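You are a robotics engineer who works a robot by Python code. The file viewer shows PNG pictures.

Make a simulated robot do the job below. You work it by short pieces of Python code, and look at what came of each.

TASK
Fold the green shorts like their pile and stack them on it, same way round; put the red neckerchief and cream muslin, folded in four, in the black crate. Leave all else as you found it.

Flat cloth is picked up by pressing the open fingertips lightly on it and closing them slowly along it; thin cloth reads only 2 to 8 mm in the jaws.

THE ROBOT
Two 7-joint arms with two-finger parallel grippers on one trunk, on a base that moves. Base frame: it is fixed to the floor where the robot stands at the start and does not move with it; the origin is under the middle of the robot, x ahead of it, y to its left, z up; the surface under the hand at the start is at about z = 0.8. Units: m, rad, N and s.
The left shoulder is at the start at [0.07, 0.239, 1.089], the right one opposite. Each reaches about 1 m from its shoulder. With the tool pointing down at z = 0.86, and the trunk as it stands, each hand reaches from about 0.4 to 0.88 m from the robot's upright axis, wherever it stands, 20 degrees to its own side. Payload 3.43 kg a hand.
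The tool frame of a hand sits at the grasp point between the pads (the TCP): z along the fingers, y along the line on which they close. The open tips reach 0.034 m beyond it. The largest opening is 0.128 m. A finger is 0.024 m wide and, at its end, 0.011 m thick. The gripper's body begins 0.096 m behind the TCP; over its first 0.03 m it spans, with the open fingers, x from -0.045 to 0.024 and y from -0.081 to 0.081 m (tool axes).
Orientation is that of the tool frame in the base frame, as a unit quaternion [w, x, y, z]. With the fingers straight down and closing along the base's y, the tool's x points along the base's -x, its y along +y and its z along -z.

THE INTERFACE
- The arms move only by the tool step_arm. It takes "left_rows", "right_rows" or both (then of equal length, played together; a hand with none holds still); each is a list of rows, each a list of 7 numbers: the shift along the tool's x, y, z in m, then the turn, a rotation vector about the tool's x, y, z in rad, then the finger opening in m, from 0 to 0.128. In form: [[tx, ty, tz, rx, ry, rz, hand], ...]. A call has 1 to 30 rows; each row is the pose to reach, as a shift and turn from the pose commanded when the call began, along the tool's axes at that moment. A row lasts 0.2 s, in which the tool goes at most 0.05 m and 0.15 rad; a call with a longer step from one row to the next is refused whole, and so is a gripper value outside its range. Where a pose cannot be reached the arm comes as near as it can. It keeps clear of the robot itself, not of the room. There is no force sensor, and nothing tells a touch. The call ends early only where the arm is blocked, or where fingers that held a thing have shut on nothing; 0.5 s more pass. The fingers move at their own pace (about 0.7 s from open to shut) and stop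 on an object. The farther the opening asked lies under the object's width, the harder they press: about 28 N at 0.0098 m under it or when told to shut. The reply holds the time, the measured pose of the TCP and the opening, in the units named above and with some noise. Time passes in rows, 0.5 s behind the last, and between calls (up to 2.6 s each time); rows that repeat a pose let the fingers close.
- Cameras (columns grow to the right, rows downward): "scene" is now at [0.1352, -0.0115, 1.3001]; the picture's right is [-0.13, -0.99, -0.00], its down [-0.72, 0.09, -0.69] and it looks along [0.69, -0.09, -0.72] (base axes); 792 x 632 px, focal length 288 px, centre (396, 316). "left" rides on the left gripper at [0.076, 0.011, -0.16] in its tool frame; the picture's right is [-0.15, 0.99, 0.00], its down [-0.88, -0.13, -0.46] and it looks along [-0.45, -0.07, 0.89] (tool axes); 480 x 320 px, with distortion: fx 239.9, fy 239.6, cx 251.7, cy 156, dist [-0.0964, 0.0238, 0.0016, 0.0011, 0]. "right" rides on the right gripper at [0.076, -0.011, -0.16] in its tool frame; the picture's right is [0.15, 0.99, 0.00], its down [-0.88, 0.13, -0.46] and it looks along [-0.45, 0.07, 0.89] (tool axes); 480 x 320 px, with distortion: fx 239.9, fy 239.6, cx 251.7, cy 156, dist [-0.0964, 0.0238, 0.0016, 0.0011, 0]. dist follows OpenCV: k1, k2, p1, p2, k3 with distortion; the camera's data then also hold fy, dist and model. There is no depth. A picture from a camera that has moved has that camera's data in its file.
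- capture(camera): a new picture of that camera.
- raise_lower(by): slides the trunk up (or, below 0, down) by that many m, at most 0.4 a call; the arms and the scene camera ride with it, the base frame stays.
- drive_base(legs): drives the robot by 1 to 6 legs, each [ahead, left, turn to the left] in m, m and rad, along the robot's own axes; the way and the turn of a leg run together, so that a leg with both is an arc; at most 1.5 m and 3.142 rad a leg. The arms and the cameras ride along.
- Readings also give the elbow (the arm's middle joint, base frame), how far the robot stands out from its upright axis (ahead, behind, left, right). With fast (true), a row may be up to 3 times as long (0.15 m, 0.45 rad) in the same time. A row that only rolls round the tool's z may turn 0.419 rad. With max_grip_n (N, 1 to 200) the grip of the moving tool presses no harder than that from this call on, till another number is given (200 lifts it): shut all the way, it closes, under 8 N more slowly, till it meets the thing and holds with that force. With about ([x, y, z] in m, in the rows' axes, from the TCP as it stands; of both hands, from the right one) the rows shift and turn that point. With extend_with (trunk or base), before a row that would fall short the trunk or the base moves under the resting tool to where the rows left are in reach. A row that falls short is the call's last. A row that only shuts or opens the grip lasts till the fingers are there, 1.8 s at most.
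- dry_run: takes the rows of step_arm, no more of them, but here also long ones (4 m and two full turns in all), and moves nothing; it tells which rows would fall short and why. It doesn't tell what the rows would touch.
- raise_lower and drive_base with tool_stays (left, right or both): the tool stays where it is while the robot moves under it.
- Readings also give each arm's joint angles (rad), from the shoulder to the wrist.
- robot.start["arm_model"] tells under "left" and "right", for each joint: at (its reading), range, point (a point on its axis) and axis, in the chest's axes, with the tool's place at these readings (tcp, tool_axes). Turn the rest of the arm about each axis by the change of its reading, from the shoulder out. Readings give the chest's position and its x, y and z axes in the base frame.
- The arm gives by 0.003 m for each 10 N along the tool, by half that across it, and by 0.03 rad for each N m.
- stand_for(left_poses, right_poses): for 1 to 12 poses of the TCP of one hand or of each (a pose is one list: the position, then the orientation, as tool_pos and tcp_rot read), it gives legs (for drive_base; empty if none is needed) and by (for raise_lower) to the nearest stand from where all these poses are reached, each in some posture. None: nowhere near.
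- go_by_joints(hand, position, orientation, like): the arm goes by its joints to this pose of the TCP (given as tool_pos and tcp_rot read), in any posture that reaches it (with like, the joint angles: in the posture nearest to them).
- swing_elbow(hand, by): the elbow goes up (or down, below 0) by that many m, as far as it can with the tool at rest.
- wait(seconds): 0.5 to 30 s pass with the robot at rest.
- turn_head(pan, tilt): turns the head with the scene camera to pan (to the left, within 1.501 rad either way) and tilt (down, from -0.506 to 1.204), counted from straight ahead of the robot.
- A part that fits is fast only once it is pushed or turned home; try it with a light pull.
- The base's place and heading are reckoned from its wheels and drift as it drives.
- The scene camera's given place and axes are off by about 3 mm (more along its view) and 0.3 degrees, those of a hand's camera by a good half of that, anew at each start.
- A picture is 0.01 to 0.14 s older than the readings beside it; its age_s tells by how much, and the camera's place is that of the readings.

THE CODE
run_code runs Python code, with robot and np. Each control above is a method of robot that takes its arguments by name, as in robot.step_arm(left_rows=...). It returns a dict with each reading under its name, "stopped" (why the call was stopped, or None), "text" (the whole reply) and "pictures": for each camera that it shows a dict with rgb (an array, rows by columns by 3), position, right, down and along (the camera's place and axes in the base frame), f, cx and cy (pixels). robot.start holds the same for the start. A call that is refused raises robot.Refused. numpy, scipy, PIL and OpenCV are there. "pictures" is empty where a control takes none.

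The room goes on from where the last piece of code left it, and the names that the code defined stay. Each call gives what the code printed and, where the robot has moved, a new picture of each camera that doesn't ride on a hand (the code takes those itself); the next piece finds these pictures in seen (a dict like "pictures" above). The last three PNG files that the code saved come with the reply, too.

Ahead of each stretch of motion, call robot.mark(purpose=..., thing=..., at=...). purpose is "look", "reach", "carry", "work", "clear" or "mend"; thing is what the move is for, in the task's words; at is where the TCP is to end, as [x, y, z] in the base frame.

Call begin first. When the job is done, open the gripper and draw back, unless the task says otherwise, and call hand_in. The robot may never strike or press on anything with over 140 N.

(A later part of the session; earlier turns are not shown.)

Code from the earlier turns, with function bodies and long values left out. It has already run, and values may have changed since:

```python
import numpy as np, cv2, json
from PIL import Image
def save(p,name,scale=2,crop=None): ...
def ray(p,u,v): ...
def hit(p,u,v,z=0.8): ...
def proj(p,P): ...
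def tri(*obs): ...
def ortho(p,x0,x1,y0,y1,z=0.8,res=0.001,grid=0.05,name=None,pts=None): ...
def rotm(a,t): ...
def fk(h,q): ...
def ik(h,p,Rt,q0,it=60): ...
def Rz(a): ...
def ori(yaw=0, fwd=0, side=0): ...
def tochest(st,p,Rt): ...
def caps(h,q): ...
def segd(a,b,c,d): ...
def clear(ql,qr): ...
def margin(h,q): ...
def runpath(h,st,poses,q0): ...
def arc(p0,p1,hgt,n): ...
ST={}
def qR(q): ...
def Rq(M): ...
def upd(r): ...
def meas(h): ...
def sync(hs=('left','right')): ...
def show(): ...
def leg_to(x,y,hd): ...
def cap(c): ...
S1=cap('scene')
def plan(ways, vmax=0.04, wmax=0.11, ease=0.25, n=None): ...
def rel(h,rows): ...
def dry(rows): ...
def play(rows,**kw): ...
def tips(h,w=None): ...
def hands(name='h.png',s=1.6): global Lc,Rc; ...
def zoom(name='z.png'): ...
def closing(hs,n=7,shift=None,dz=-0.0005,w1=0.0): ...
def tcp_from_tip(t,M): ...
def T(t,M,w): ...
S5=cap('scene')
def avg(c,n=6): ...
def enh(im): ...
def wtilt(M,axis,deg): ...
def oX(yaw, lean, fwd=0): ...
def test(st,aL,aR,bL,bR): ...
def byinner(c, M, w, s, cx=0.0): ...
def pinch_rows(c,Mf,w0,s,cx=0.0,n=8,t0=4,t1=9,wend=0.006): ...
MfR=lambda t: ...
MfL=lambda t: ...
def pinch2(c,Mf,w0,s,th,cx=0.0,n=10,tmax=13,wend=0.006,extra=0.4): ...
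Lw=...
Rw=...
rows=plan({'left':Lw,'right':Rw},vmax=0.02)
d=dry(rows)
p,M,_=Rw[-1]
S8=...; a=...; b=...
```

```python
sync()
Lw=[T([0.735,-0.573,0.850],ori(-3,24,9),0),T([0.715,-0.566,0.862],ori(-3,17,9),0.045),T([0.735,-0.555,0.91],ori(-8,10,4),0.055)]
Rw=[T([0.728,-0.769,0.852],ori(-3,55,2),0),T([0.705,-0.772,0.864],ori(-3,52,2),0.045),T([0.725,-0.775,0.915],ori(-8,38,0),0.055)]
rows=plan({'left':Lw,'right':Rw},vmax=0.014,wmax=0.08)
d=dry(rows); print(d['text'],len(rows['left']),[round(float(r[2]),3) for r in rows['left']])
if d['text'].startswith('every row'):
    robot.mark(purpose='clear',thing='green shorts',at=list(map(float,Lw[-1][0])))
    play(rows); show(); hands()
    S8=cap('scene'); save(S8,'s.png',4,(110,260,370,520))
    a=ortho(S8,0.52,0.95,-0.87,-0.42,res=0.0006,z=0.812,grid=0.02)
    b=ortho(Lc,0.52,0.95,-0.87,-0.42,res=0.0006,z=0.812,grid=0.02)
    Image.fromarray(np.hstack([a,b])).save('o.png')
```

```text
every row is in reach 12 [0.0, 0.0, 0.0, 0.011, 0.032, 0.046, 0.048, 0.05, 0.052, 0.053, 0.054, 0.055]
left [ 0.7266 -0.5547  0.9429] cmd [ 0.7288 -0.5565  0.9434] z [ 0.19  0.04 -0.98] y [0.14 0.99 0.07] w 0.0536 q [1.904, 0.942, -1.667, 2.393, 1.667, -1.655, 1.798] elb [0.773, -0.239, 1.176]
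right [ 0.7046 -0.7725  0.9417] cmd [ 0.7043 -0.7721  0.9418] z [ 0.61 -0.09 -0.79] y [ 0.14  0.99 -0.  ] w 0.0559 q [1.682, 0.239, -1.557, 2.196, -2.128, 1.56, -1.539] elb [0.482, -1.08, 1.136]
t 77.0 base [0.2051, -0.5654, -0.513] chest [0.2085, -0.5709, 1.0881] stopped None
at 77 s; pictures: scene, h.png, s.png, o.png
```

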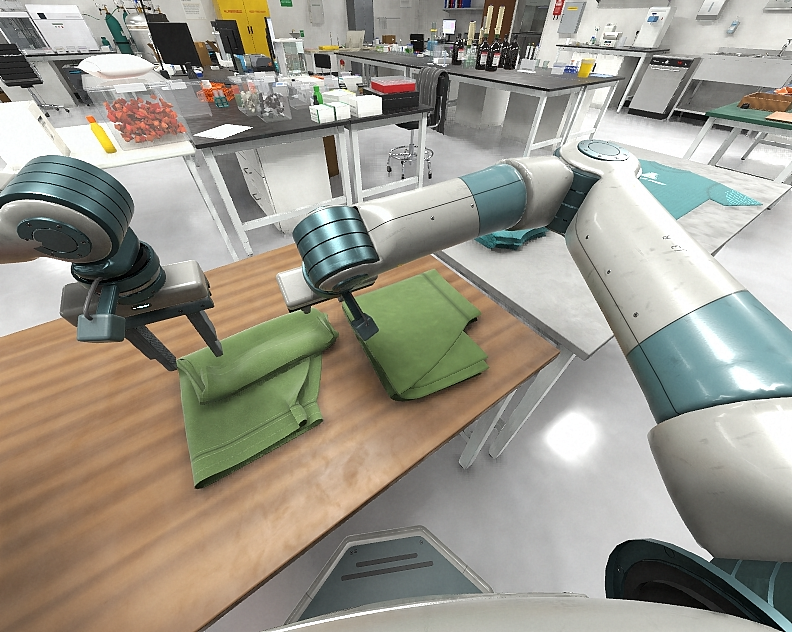

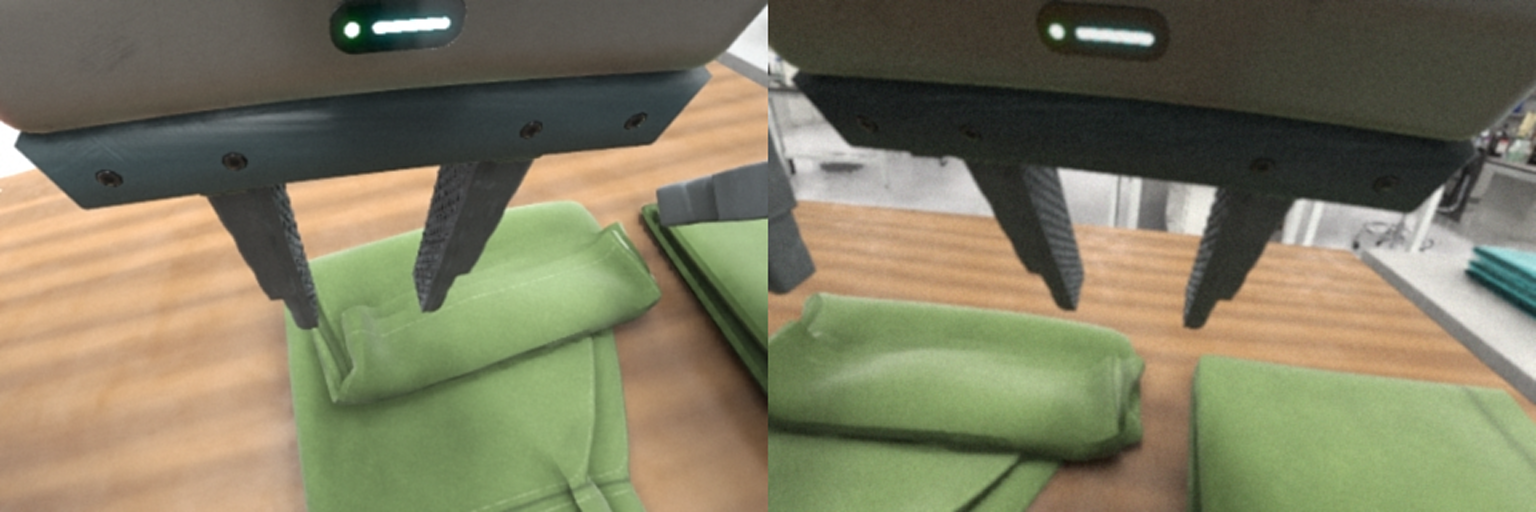

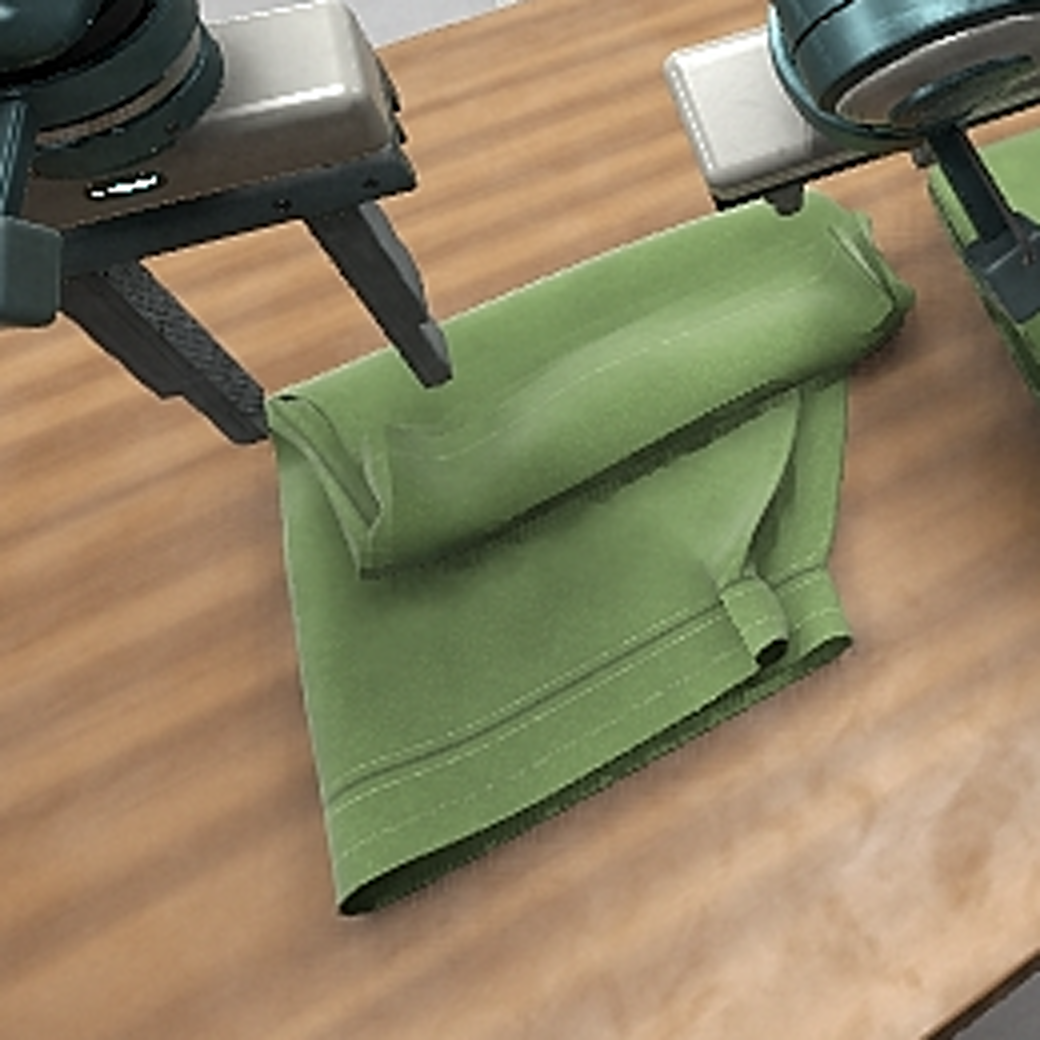

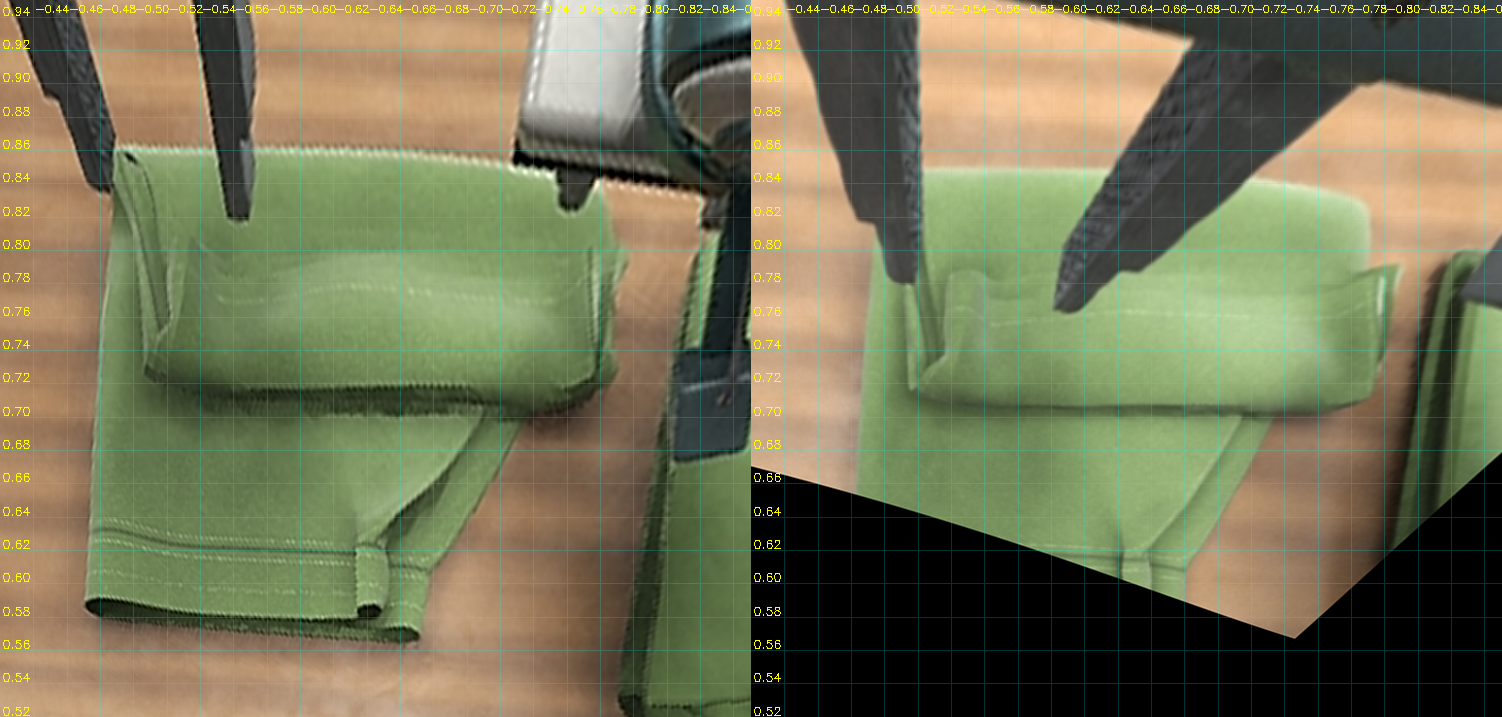

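```python
sync()
MfL=lambda t:oX(-1,-t); MfR=lambda t:oX(-6,-t)
cL=[0.810,-0.522,0.808]; cR=[0.797,-0.733,0.808]
up=np.array([0,0,0.05])
Lw=[T([0.79,-0.535,0.905],oX(42,-3,4),0.055),byinner(cL+up,MfL(8),0.055,1)]
Rw=[T([0.78,-0.752,0.91],oX(40,3,14),0.055),byinner(cR+up,MfR(8),0.055,1)]
rows=plan({'left':Lw,'right':Rw},wmax=0.13)
d=dry(rows); print(d['text'],len(rows['left']))
st=(ST['robot x, y, heading'][0],ST['robot x, y, heading'][1],ST['robot x, y, heading'][2],1.089)
def simclear(rows):
    st=(*ST['robot x, y, heading'],ST['chest position'][2])
    q={h:np.array(ST[h+'_joint angles']) for h in('left','right')}; out=[];n=len(next(iter(rows.values())))
    for i in range(n):
        for h in rows: q[h],_,_=ik(h,*tochest(st,*rows[h][i][:2]),q[h],it=15)
        out.append(clear(q['left'],q['right']))
    return np.round(out,2),q
print(simclear(rows))
if d['text'].startswith('every row'):
    robot.mark(purpose='reach',thing='green shorts',at=[0.84,-0.522,0.838])
    play(rows); show(); hands()
    S8=cap('scene')
    a=ortho(Lc,0.72,0.92,-0.64,-0.44,res=0.0003,z=0.812,grid=0.02,pts=tips('left'))
    b=ortho(Rc,0.72,0.92,-0.84,-0.64,res=0.0003,z=0.812,grid=0.02,pts=tips('right'))
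    Image.fromarray(np.hstack([a[:660,:660],b[:660,:660]])).save('o2.png')
```

```text
every row is in reach 18
(array([0.03, 0.02, 0.02, 0.02, 0.02, 0.03, 0.04, 0.06, 0.06, 0.06, 0.05,
       0.05, 0.06, 0.06, 0.07, 0.07, 0.07, 0.07]), {'left': array([ 1.74970349,  1.0467794 , -1.72727581,  1.88996756,  1.79317038,
       -1.57857496, -0.24143385]), 'right': array([ 1.69477973, -0.21113666, -1.71978537,  0.92715547, -1.27299766,
        1.61144186, -0.85780819])})
left [ 0.8415 -0.523   0.888 ] cmd [ 0.842  -0.5226  0.8878] z [-0.14  0.   -0.99] y [ 0.99 -0.02 -0.14] w 0.0536 q [1.698, 1.052, -1.644, 1.899, 1.772, -1.618, -0.232] elb [0.765, -0.202, 1.118]
right [ 0.8286 -0.7358  0.8877] cmd [ 0.8288 -0.7363  0.8878] z [-0.14  0.01 -0.99] y [ 0.98 -0.1  -0.14] w 0.0559 q [1.588, -0.204, -1.482, 0.942, -1.517, 1.751, -0.82] elb [0.566, -0.911, 1.1]
t 81.2 base [0.2051, -0.5654, -0.513] chest [0.2095, -0.5701, 1.0894] stopped None
at 81 s; pictures: scene, h.png, o2.png
```

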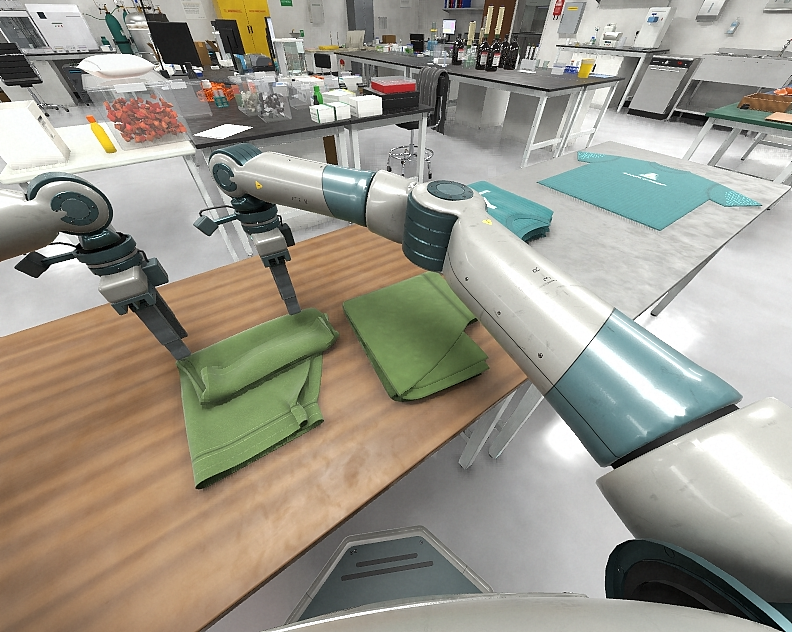

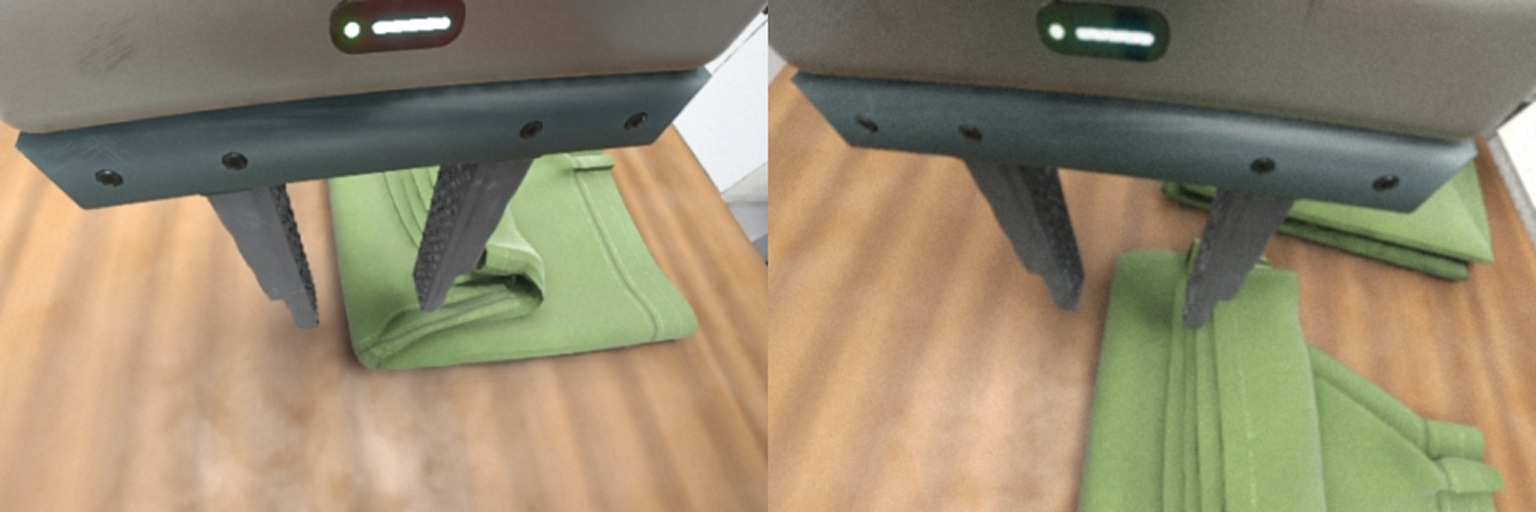

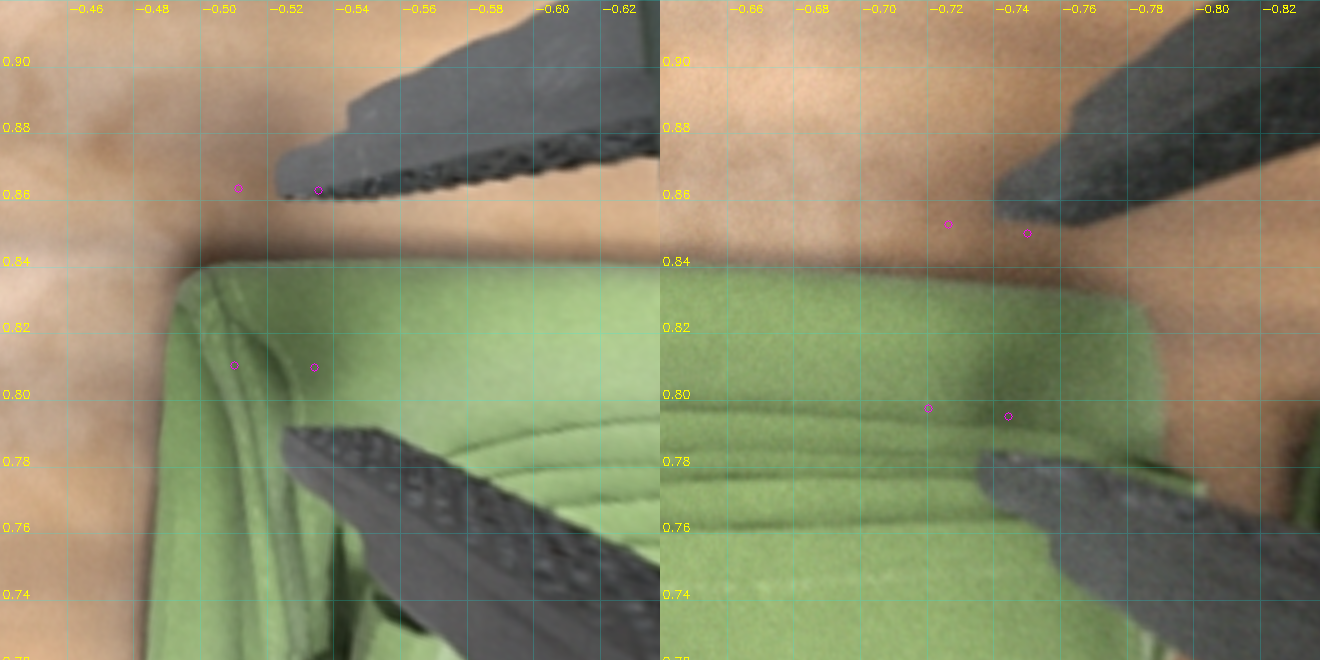

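```python
sync()
cL=[0.803,-0.538,0.8085]; cR=[0.799,-0.738,0.8085]
rows=plan({'left':[byinner(cL,MfL(8.5),0.052,1)],'right':[byinner(cR,MfR(8.5),0.052,1)]},vmax=0.012)
d=dry({'left':pinch2(cL,MfL,0.052,1,0.009,n=10,tmax=12,wend=0.012),'right':pinch2(cR,MfR,0.052,1,0.009,n=10,tmax=12,wend=0.012)}); print(d['text'])
play(rows); show(); hands(); zoom(); print(np.round(tips('left'),4),np.round(tips('right'),4))
```

```text
every row is in reach
left [ 0.8338 -0.5377  0.8393] cmd [ 0.8337 -0.5385  0.8383] z [-0.15 -0.   -0.99] y [ 0.99 -0.02 -0.15] w 0.0534 q [1.632, 1.025, -1.691, 1.906, 1.719, -1.52, -0.209] elb [0.771, -0.213, 1.101]
right [ 0.8298 -0.741   0.8393] cmd [ 0.8296 -0.7412  0.8383] z [-0.15  0.02 -0.99] y [ 0.98 -0.1  -0.15] w 0.053 q [1.522, -0.204, -1.518, 0.918, -1.546, 1.702, -0.85] elb [0.566, -0.911, 1.072]
t 82.7 base [0.2051, -0.5654, -0.513] chest [0.2092, -0.5699, 1.0895] stopped None
[[ 0.8554 -0.5264  0.8017]
 [ 0.8549 -0.5504  0.8018]
 [ 0.8026 -0.5252  0.8096]
 [ 0.8021 -0.5492  0.8097]] [[ 0.8519 -0.7311  0.8016]
 [ 0.8494 -0.755   0.8016]
 [ 0.7998 -0.7258  0.8098]
 [ 0.7973 -0.7497  0.8098]]
at 84 s; pictures: scene, h.png, z.png
```

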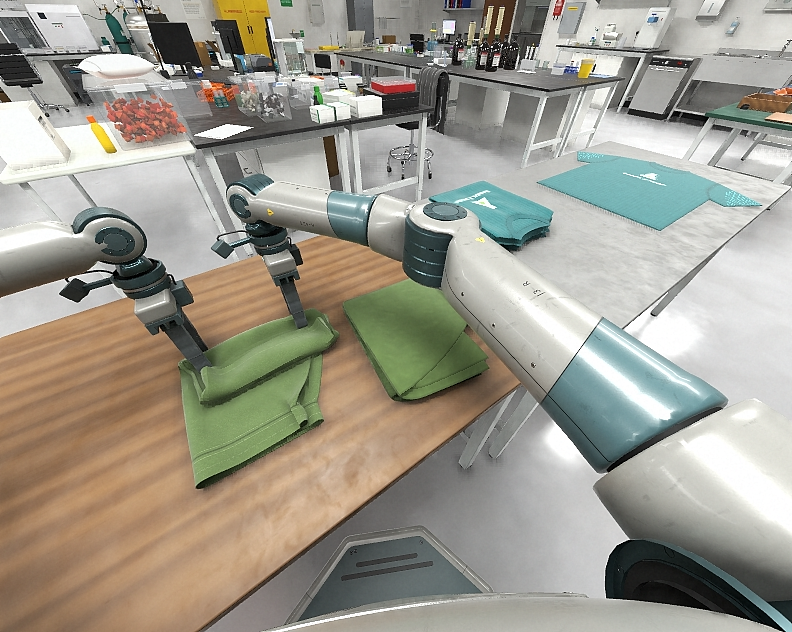

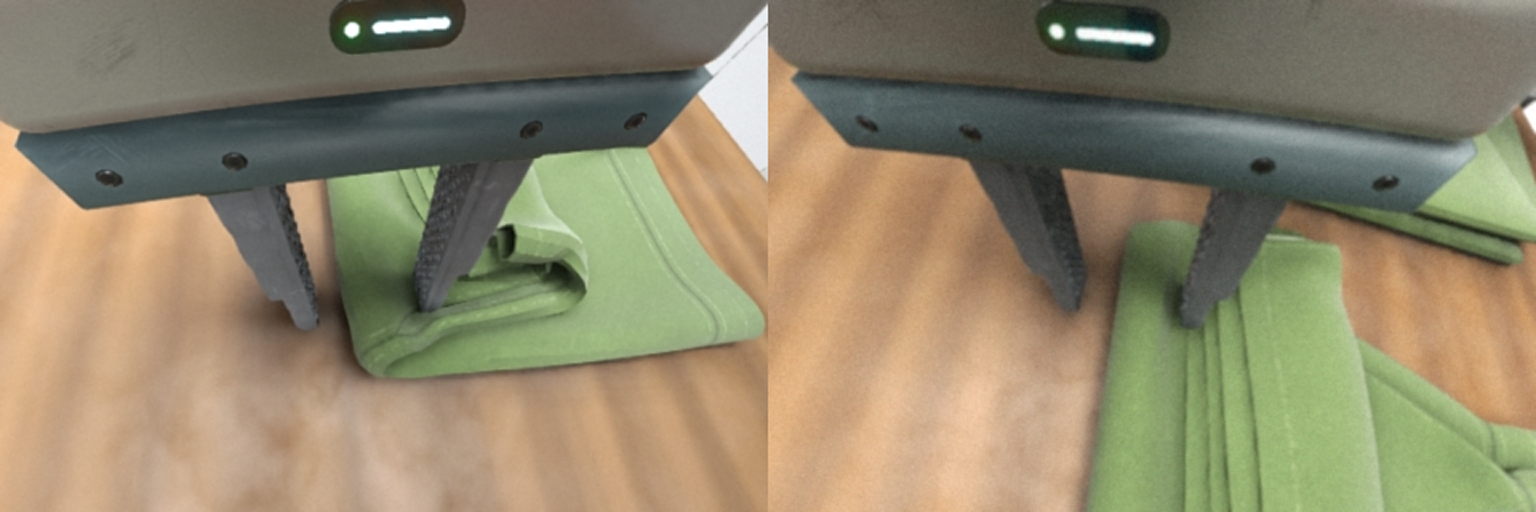

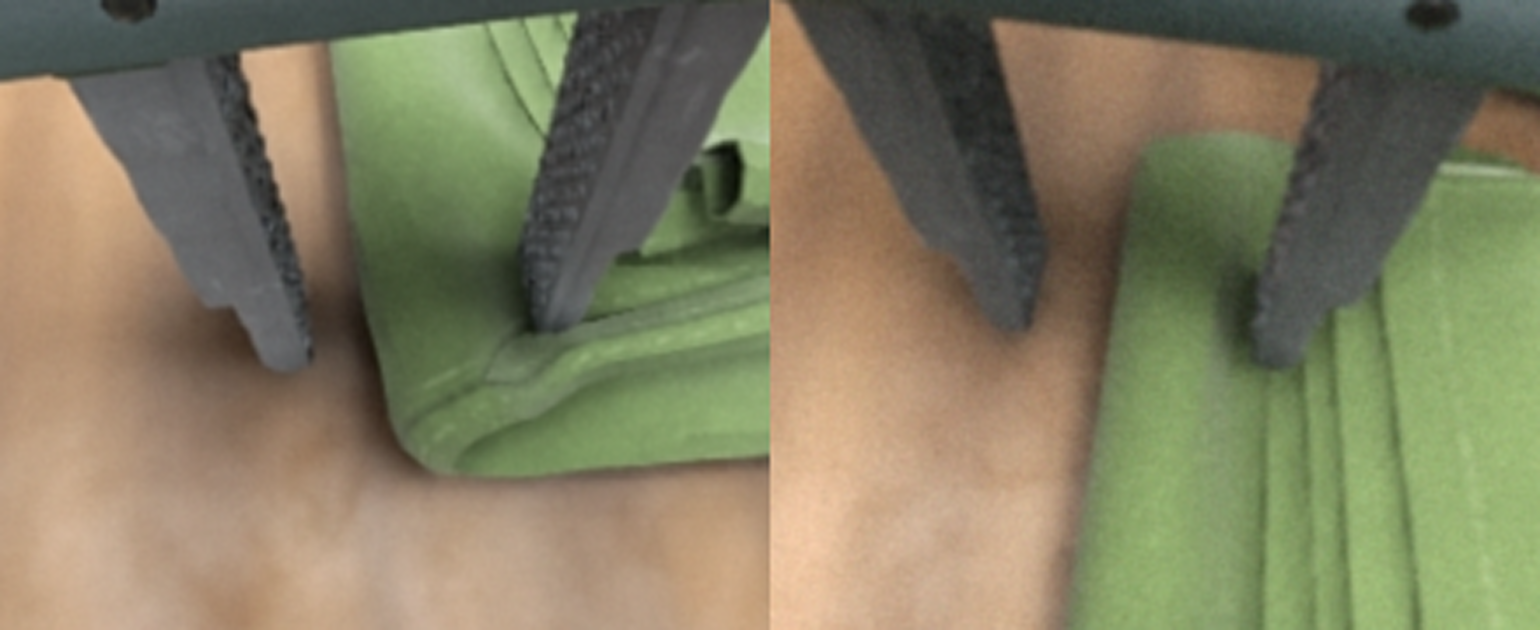

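```python
cL[2]=cR[2]=0.8078
rows={'left':pinch2(cL,MfL,0.052,1,0.0088,n=10,tmax=12,wend=0.012,extra=0),'right':pinch2(cR,MfR,0.052,1,0.0088,n=10,tmax=12,wend=0.012,extra=0)}
for h in rows: rows[h]=rows[h][:8]+[(rows[h][-1][0],rows[h][-1][1],0.0)]
play(rows); show(); hands(); zoom(); print(np.round(tips('left'),4),np.round(tips('right'),4))
```

```text
left [ 0.8159 -0.5395  0.8442] cmd [ 0.8159 -0.5382  0.8398] z [-0.21 -0.01 -0.98] y [ 0.98 -0.02 -0.21] w 0.0075 q [1.623, 1.026, -1.676, 1.911, 1.784, -1.534, -0.204] elb [0.771, -0.212, 1.1]
right [ 0.8121 -0.7401  0.8434] cmd [ 0.8119 -0.7394  0.8398] z [-0.21  0.02 -0.98] y [ 0.97 -0.1  -0.21] w 0.0102 q [1.52, -0.192, -1.513, 0.948, -1.511, 1.747, -0.826] elb [0.565, -0.916, 1.071]
t 89.1 base [0.2051, -0.5654, -0.513] chest [0.2081, -0.5703, 1.0895] stopped None
[[ 0.8126 -0.5279  0.81  ]
 [ 0.8122 -0.5519  0.8103]
 [ 0.8052 -0.5278  0.8116]
 [ 0.8049 -0.5518  0.8119]] [[ 0.8113 -0.7279  0.8091]
 [ 0.8088 -0.7518  0.8091]
 [ 0.8014 -0.7269  0.8112]
 [ 0.7989 -0.7507  0.8112]]
at 90 s; pictures: scene, h.png, z.png
```

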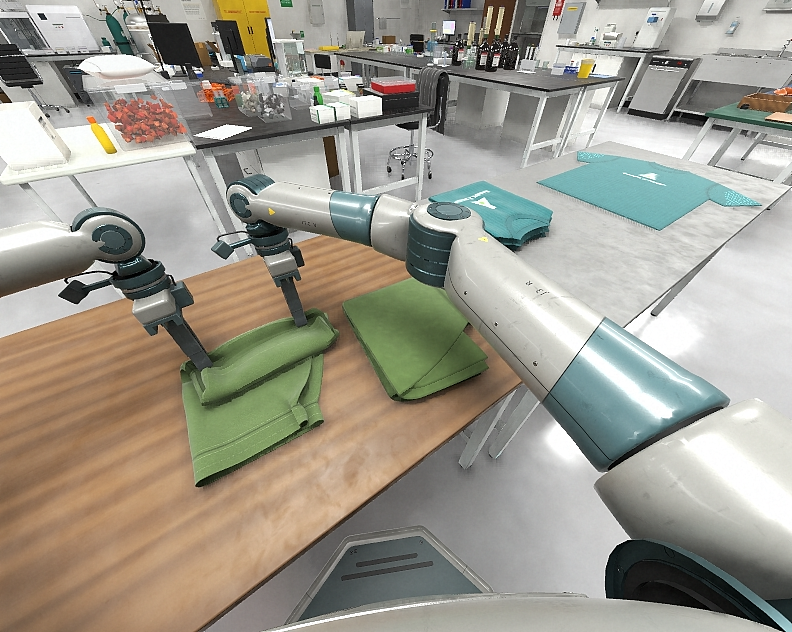

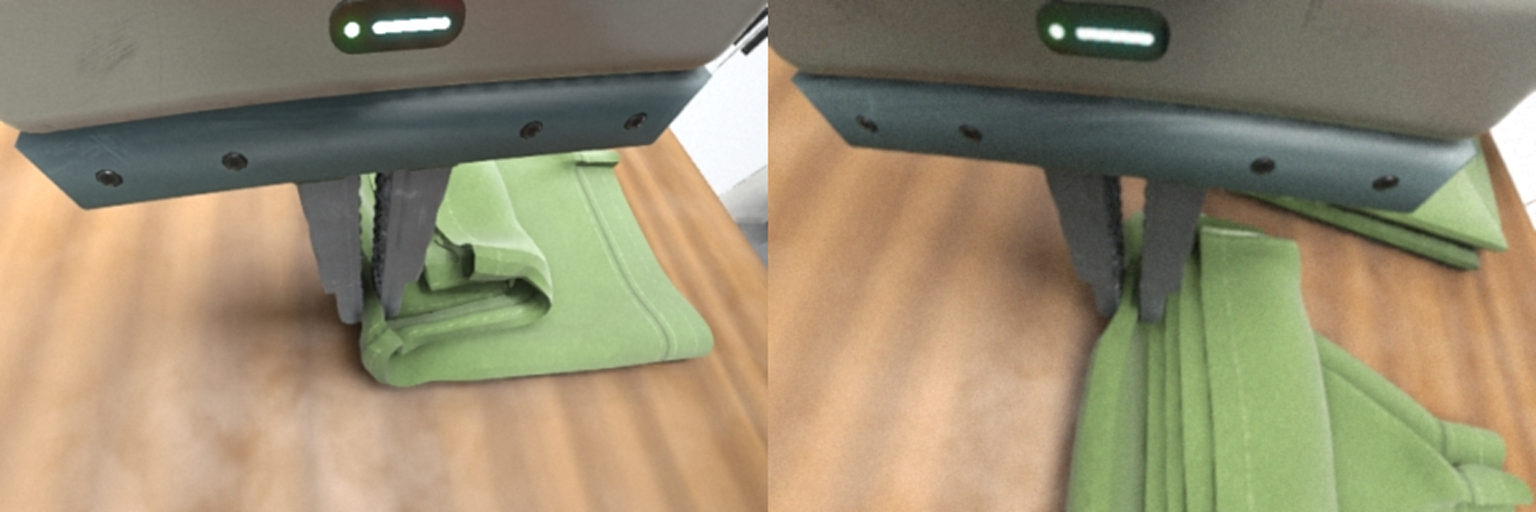

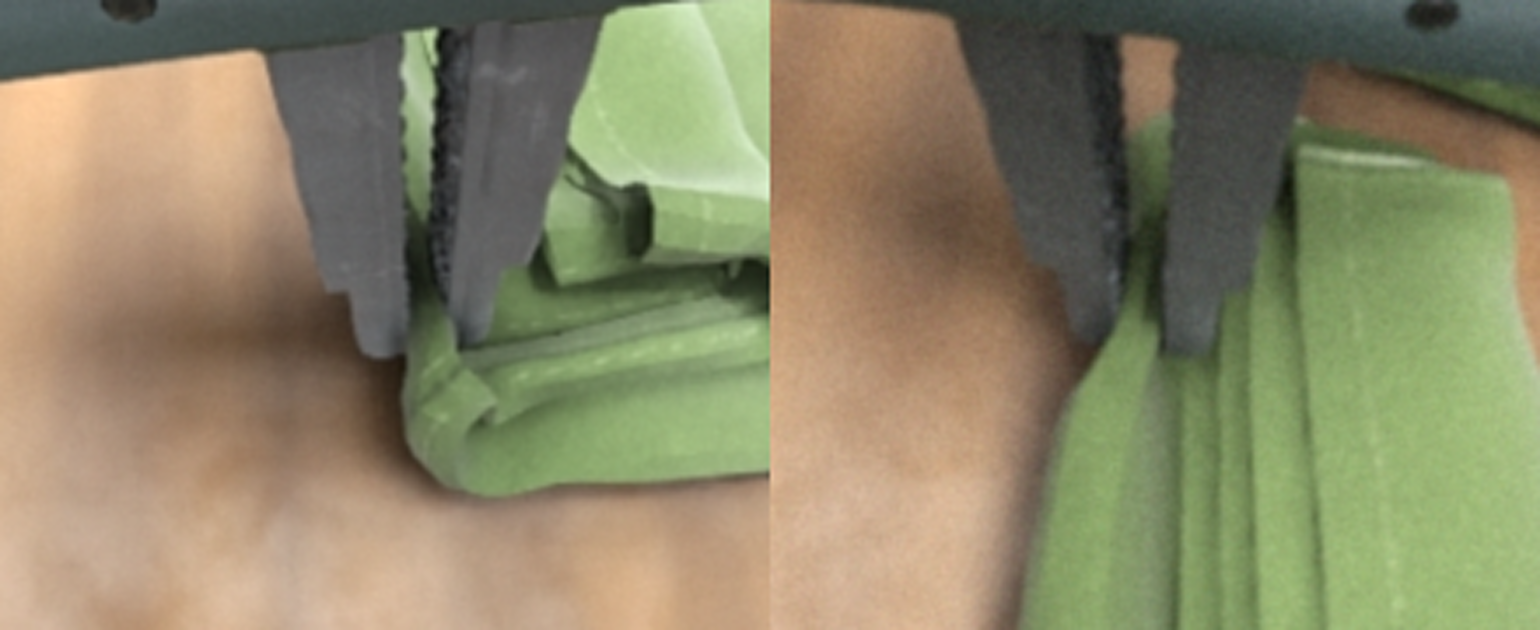

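```python
Sp=avg('scene')
sync()
def pack(mx,my,z,psi,lean,hd=0.0995,fl=0,fr=0,w=0.0,dz=0):
    a=np.radians(psi); e=np.array([-np.sin(a),np.cos(a),0]); m=np.array([mx,my,z])
    return T(m+hd*e+[0,0,dz],oX(psi,lean,fl),w),T(m-hd*e-[0,0,dz],oX(psi-2,lean,fr),w)
def packways(lst): return {'left':[a for a,b in lst],'right':[b for a,b in lst]}
W=[pack(0.795,-0.64,0.87,-1,-8),pack(0.745,-0.64,0.99,-3,0),pack(0.70,-0.665,1.10,-12,6),pack(0.68,-0.72,1.125,-28,8)]
rows=plan(packways(W),vmax=0.03)
d=dry(rows); print(d['text'],len(rows['left'])); print(simclear(rows))
```

```text
every row is in reach 18
(array([0.06, 0.06, 0.06, 0.05, 0.05, 0.05, 0.05, 0.05, 0.05, 0.05, 0.05,
       0.05, 0.05, 0.05, 0.05, 0.05, 0.05, 0.05]), {'left': array([ 2.29027437,  0.73784235, -1.63386079,  1.96675156,  2.0971455 ,
       -1.71086276, -0.29508188]), 'right': array([ 2.2860298 ,  0.29036127, -1.63496892,  1.76091018, -1.00654071,
        1.57308641, -0.10736343])})
at 92 s; pictures: scene
```

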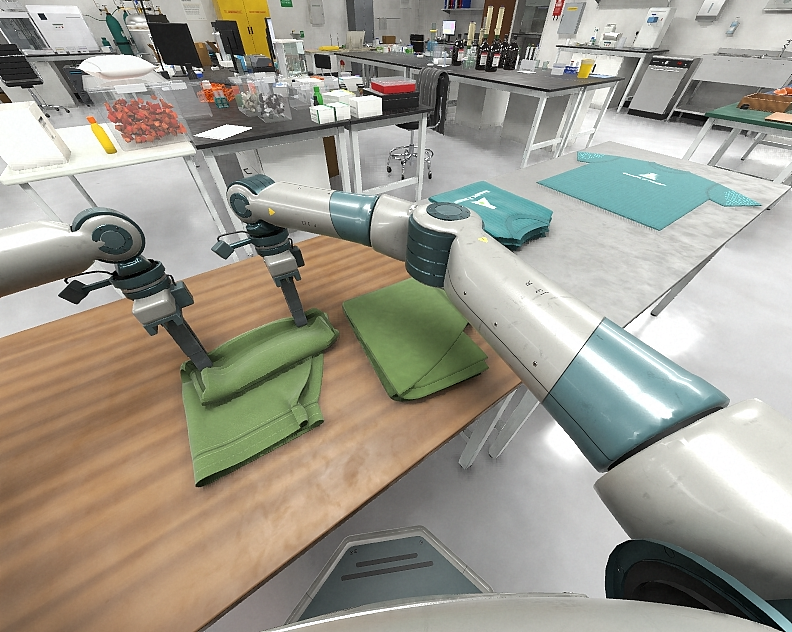

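```python
robot.mark(purpose='carry',thing='green shorts',at=[0.725,-0.83,0.87])
play(rows); show(); hands()
S9=cap('scene'); save(S9,'s.png',3,(80,120,520,520))
```

```text
left [ 0.722  -0.6321  1.1529] cmd [ 0.7225 -0.6299  1.1587] z [ 0.13 -0.06 -0.99] y [ 0.87 -0.47  0.14] w 0.0068 q [2.213, 0.737, -1.527, 1.977, 2.066, -1.775, -0.25] elb [0.748, -0.298, 1.294]
right [ 0.6301 -0.8043  1.1557] cmd [ 0.6292 -0.8055  1.1587] z [ 0.12 -0.07 -0.99] y [ 0.86 -0.49  0.14] w 0.0077 q [2.14, 0.276, -1.435, 1.759, -1.112, 1.733, -0.01] elb [0.413, -1.06, 1.32]
t 95.9 base [0.2051, -0.5654, -0.513] chest [0.2083, -0.5711, 1.089] stopped None
at 97 s; pictures: scene, h.png, s.png
```

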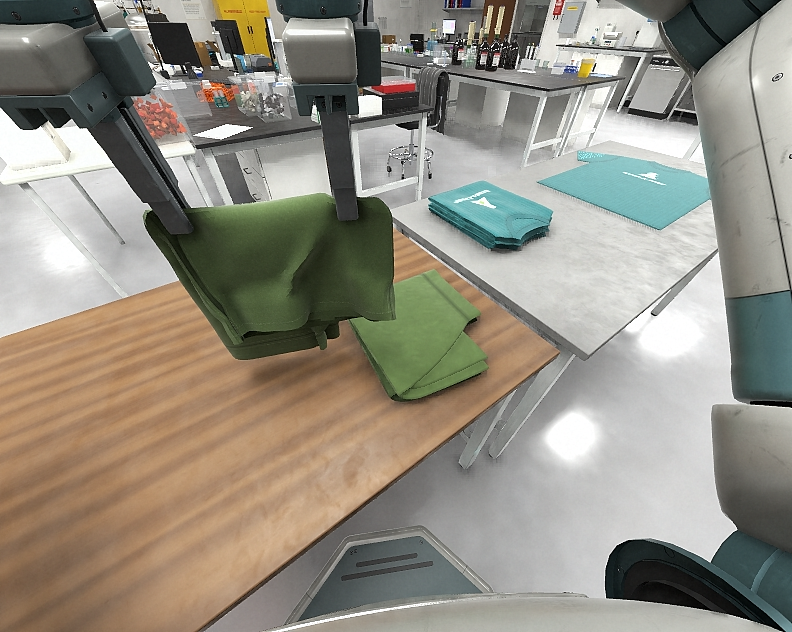

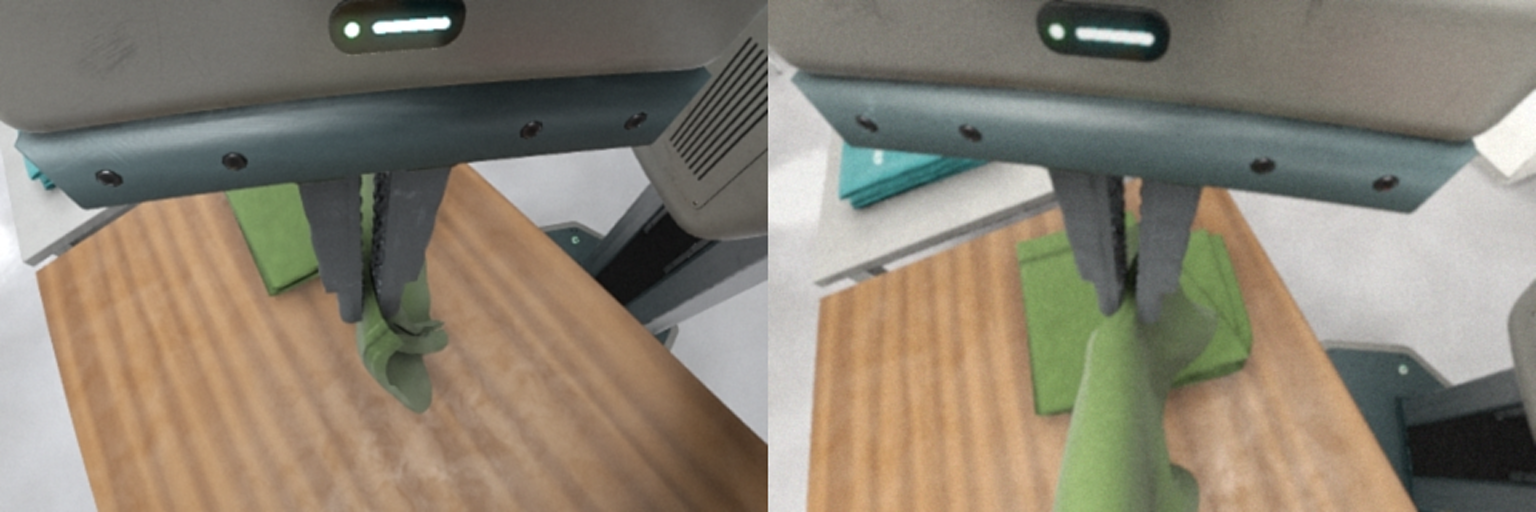

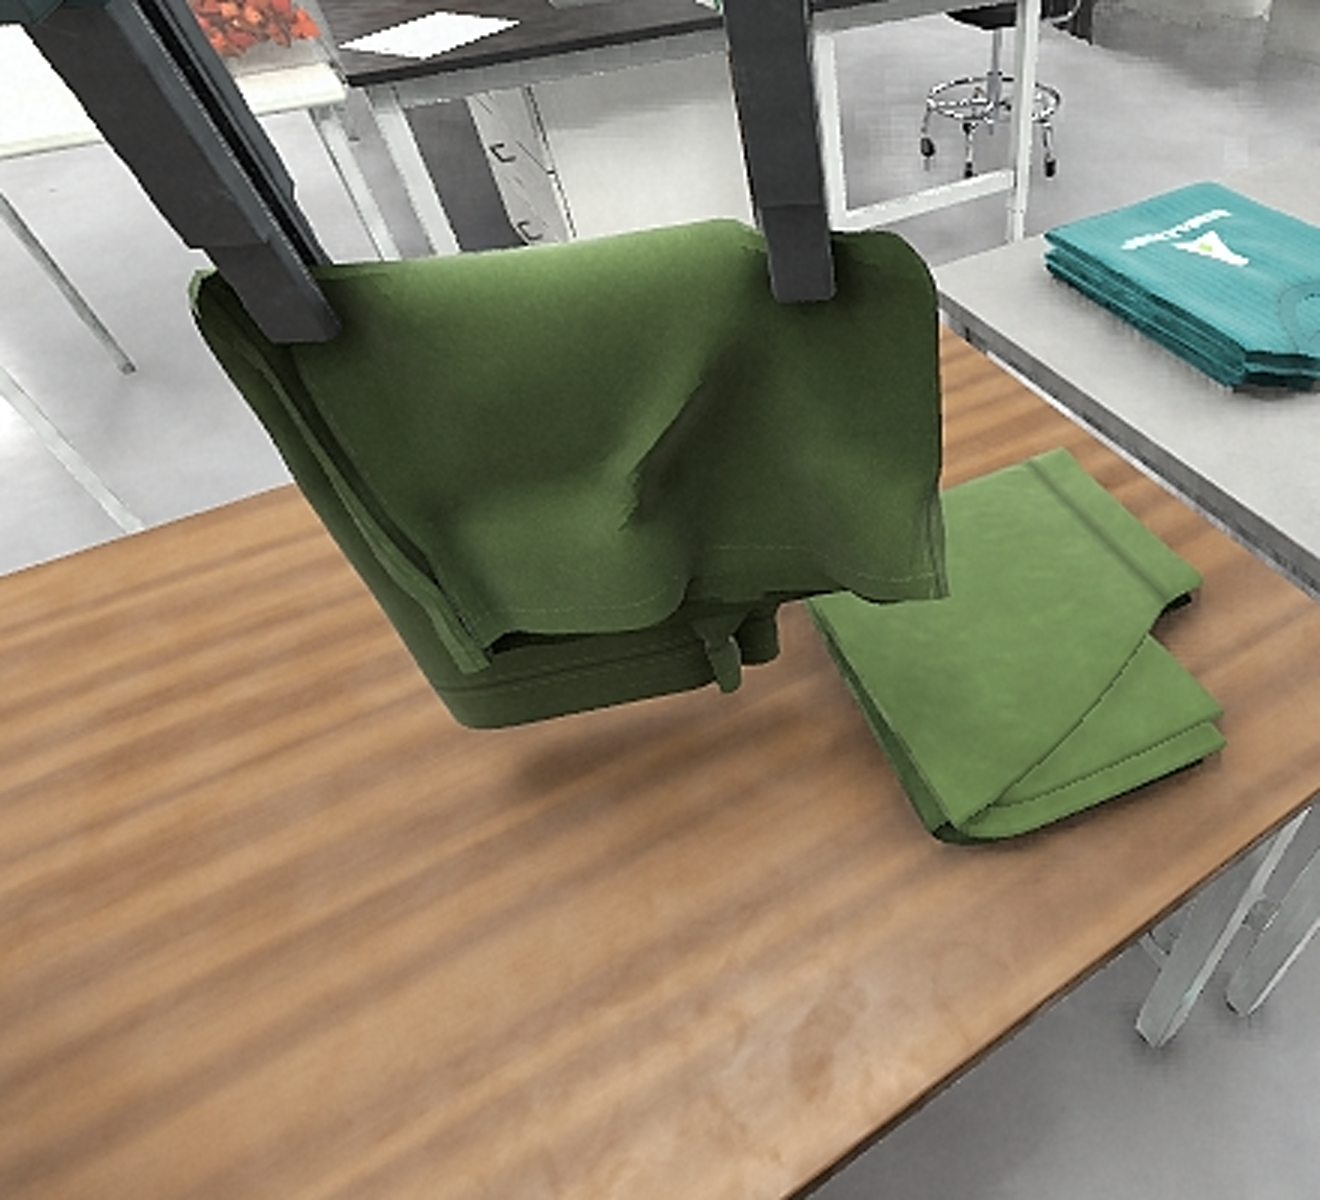

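```python
Sa=avg('scene');La=avg('left');Ra=avg('right')
hp=lambda u,v,off=0:(479.5-(u-off)/1.6,319.5-v/1.6)
hem,_=tri((Sa,243,335),(La,*hp(445,325))); waist,_=tri((Sa,238,361),(La,*hp(420,411)))
pL,ML=meas('left'); tipL=pL+ML[:,2]*0.034
a=np.radians(-28); ax=np.array([np.cos(a),np.sin(a),0]); e=np.array([-np.sin(a),np.cos(a),0])
for nm,P in(('hem',hem),('waist',waist)): print(nm,P.round(3),'along',round((P-tipL)@ax,3),'side',round((P-tipL)@e,3),'dz',round((P-tipL)[2],3))
print('far-left',tri((S5,344,303),(Ra,*hp(1037,412,768))),tri((S5,344,303),(La,*hp(272,292))))
print('far-right',tri((Sa,434,269.5),(Ra,*hp(1018,242,768))))
print('hem near',tri((Sa,488,368),(Ra,*hp(1225,235,768))))
print('near-left',tri((Sa,399,395),(Ra,*hp(1247,357,768))))
a=ortho(Sa,0.42,0.85,-1.17,-0.75,res=0.0006,z=0.82,grid=0.02)
b=ortho(Ra,0.42,0.85,-1.17,-0.75,res=0.0006,z=0.82,grid=0.02)
Image.fromarray(np.hstack([a,b])).save('o.png')
save(np.hstack([enh(La['rgb'][30:170,150:290][::-1,::-1]),enh(Ra['rgb'][0:140,170:310][::-1,::-1])]).copy(),'z.png',5)
```

```text
hem [ 0.67  -0.624  0.974] along -0.054 side -0.018 dz -0.145
waist [ 0.731 -0.59   0.865] along -0.017 side 0.041 dz -0.254
far-left (array([ 0.79351224, -0.84448255,  0.8223504 ]), [0.002, 0.002]) (array([ 0.7936024 , -0.84079602,  0.82110236]), [0.002, 0.002])
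far-right (array([ 0.75534009, -1.09930765,  0.83155521]), [0.0021, 0.0021])
hem near (array([ 0.46334048, -0.97794901,  0.82395716]), [0.0005, 0.0005])
near-left (array([ 0.5218737 , -0.80552831,  0.82119991]), [0.0015, 0.0015])
at 99 s; pictures: o.png, z.png
```

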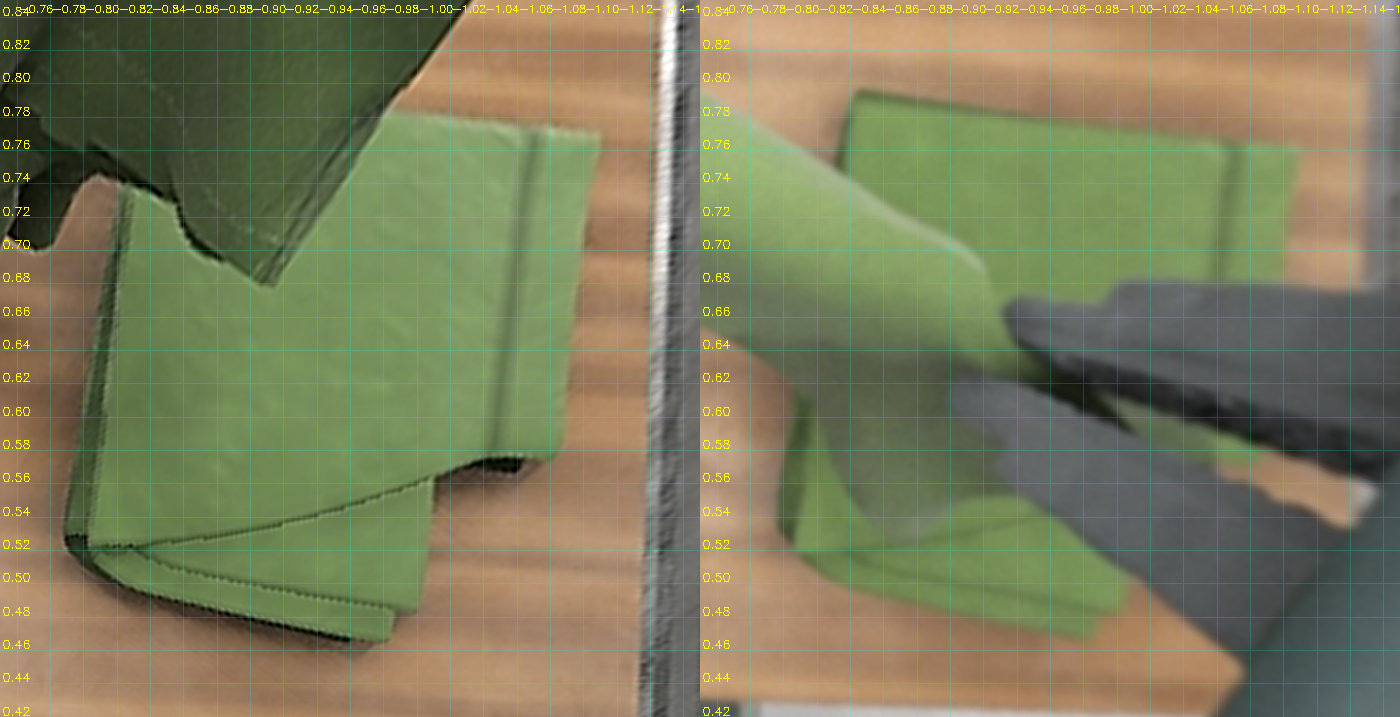

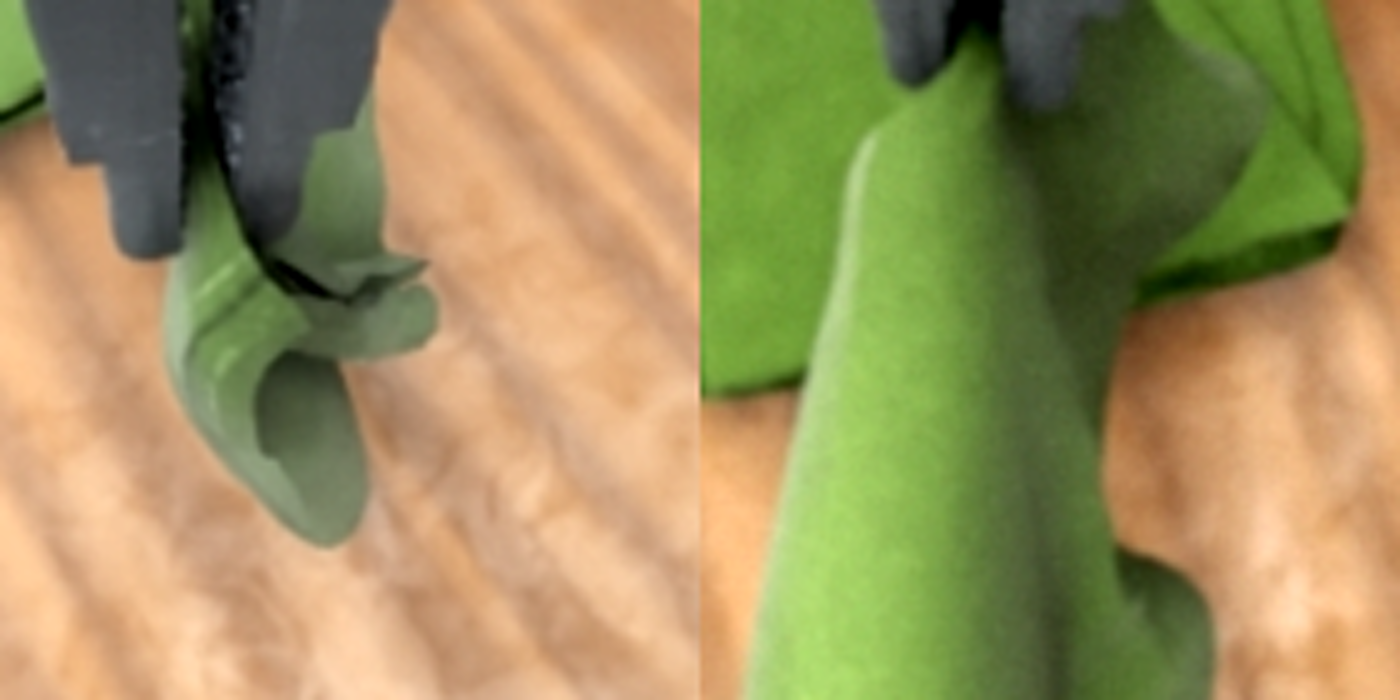

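```python
print('neighbour corner',tri((S1,645,313),(Sa,585,356)))
for uv in[(430,205),(492,251),(520,250),(552,230)]: print('teal',hit(Sa,*uv,0.81).round(3))
sync()
mf=np.array([0.645,-0.842]); tr=np.array([-0.122,-0.992])
def pk(u,h,lean,psi=-97,**k): m=mf+tr*u; return pack(m[0],m[1],0.825+h,psi,lean,**k)
W1=[pack(0.655,-0.87,1.125,-58,20),pack(0.62,-1.05,1.12,-87,36),pk(0.315,0.285,42)]
W2=[pk(0.295,0.225,42),pk(0.215,0.148,42),pk(0.12,0.105,44),pk(0.04,0.05,46),pk(0.0,0.028,48)]
rows=plan(packways(W1+W2),vmax=0.035)
d=dry(rows); print(d['text'],len(rows['left'])); print(simclear(rows))
```

```text
neighbour corner (array([ 0.38195491, -1.22398362,  0.76011846]), [0.0101, 0.0101])
teal [ 1.078 -1.37   0.81 ]
teal [ 0.739 -1.318  0.81 ]
teal [ 0.692 -1.391  0.81 ]
teal [ 0.702 -1.574  0.81 ]
every row is in reach 36
(array([0.05, 0.05, 0.05, 0.05, 0.05, 0.05, 0.05, 0.05, 0.05, 0.05, 0.05,
       0.05, 0.05, 0.05, 0.05, 0.05, 0.05, 0.05, 0.05, 0.05, 0.05, 0.05,
       0.05, 0.05, 0.05, 0.05, 0.05, 0.05, 0.05, 0.05, 0.05, 0.05, 0.05,
       0.05, 0.05, 0.05]), {'left': array([ 1.39831188,  0.75931744, -1.5069947 ,  2.02840775,  1.34491685,
       -0.74475012, -1.44538765]), 'right': array([ 2.0132363 , -0.22983735, -2.08899478,  2.02846521, -1.27539624,
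        1.67692102,  1.6764633 ])})
at 99 s; pictures: scene
```

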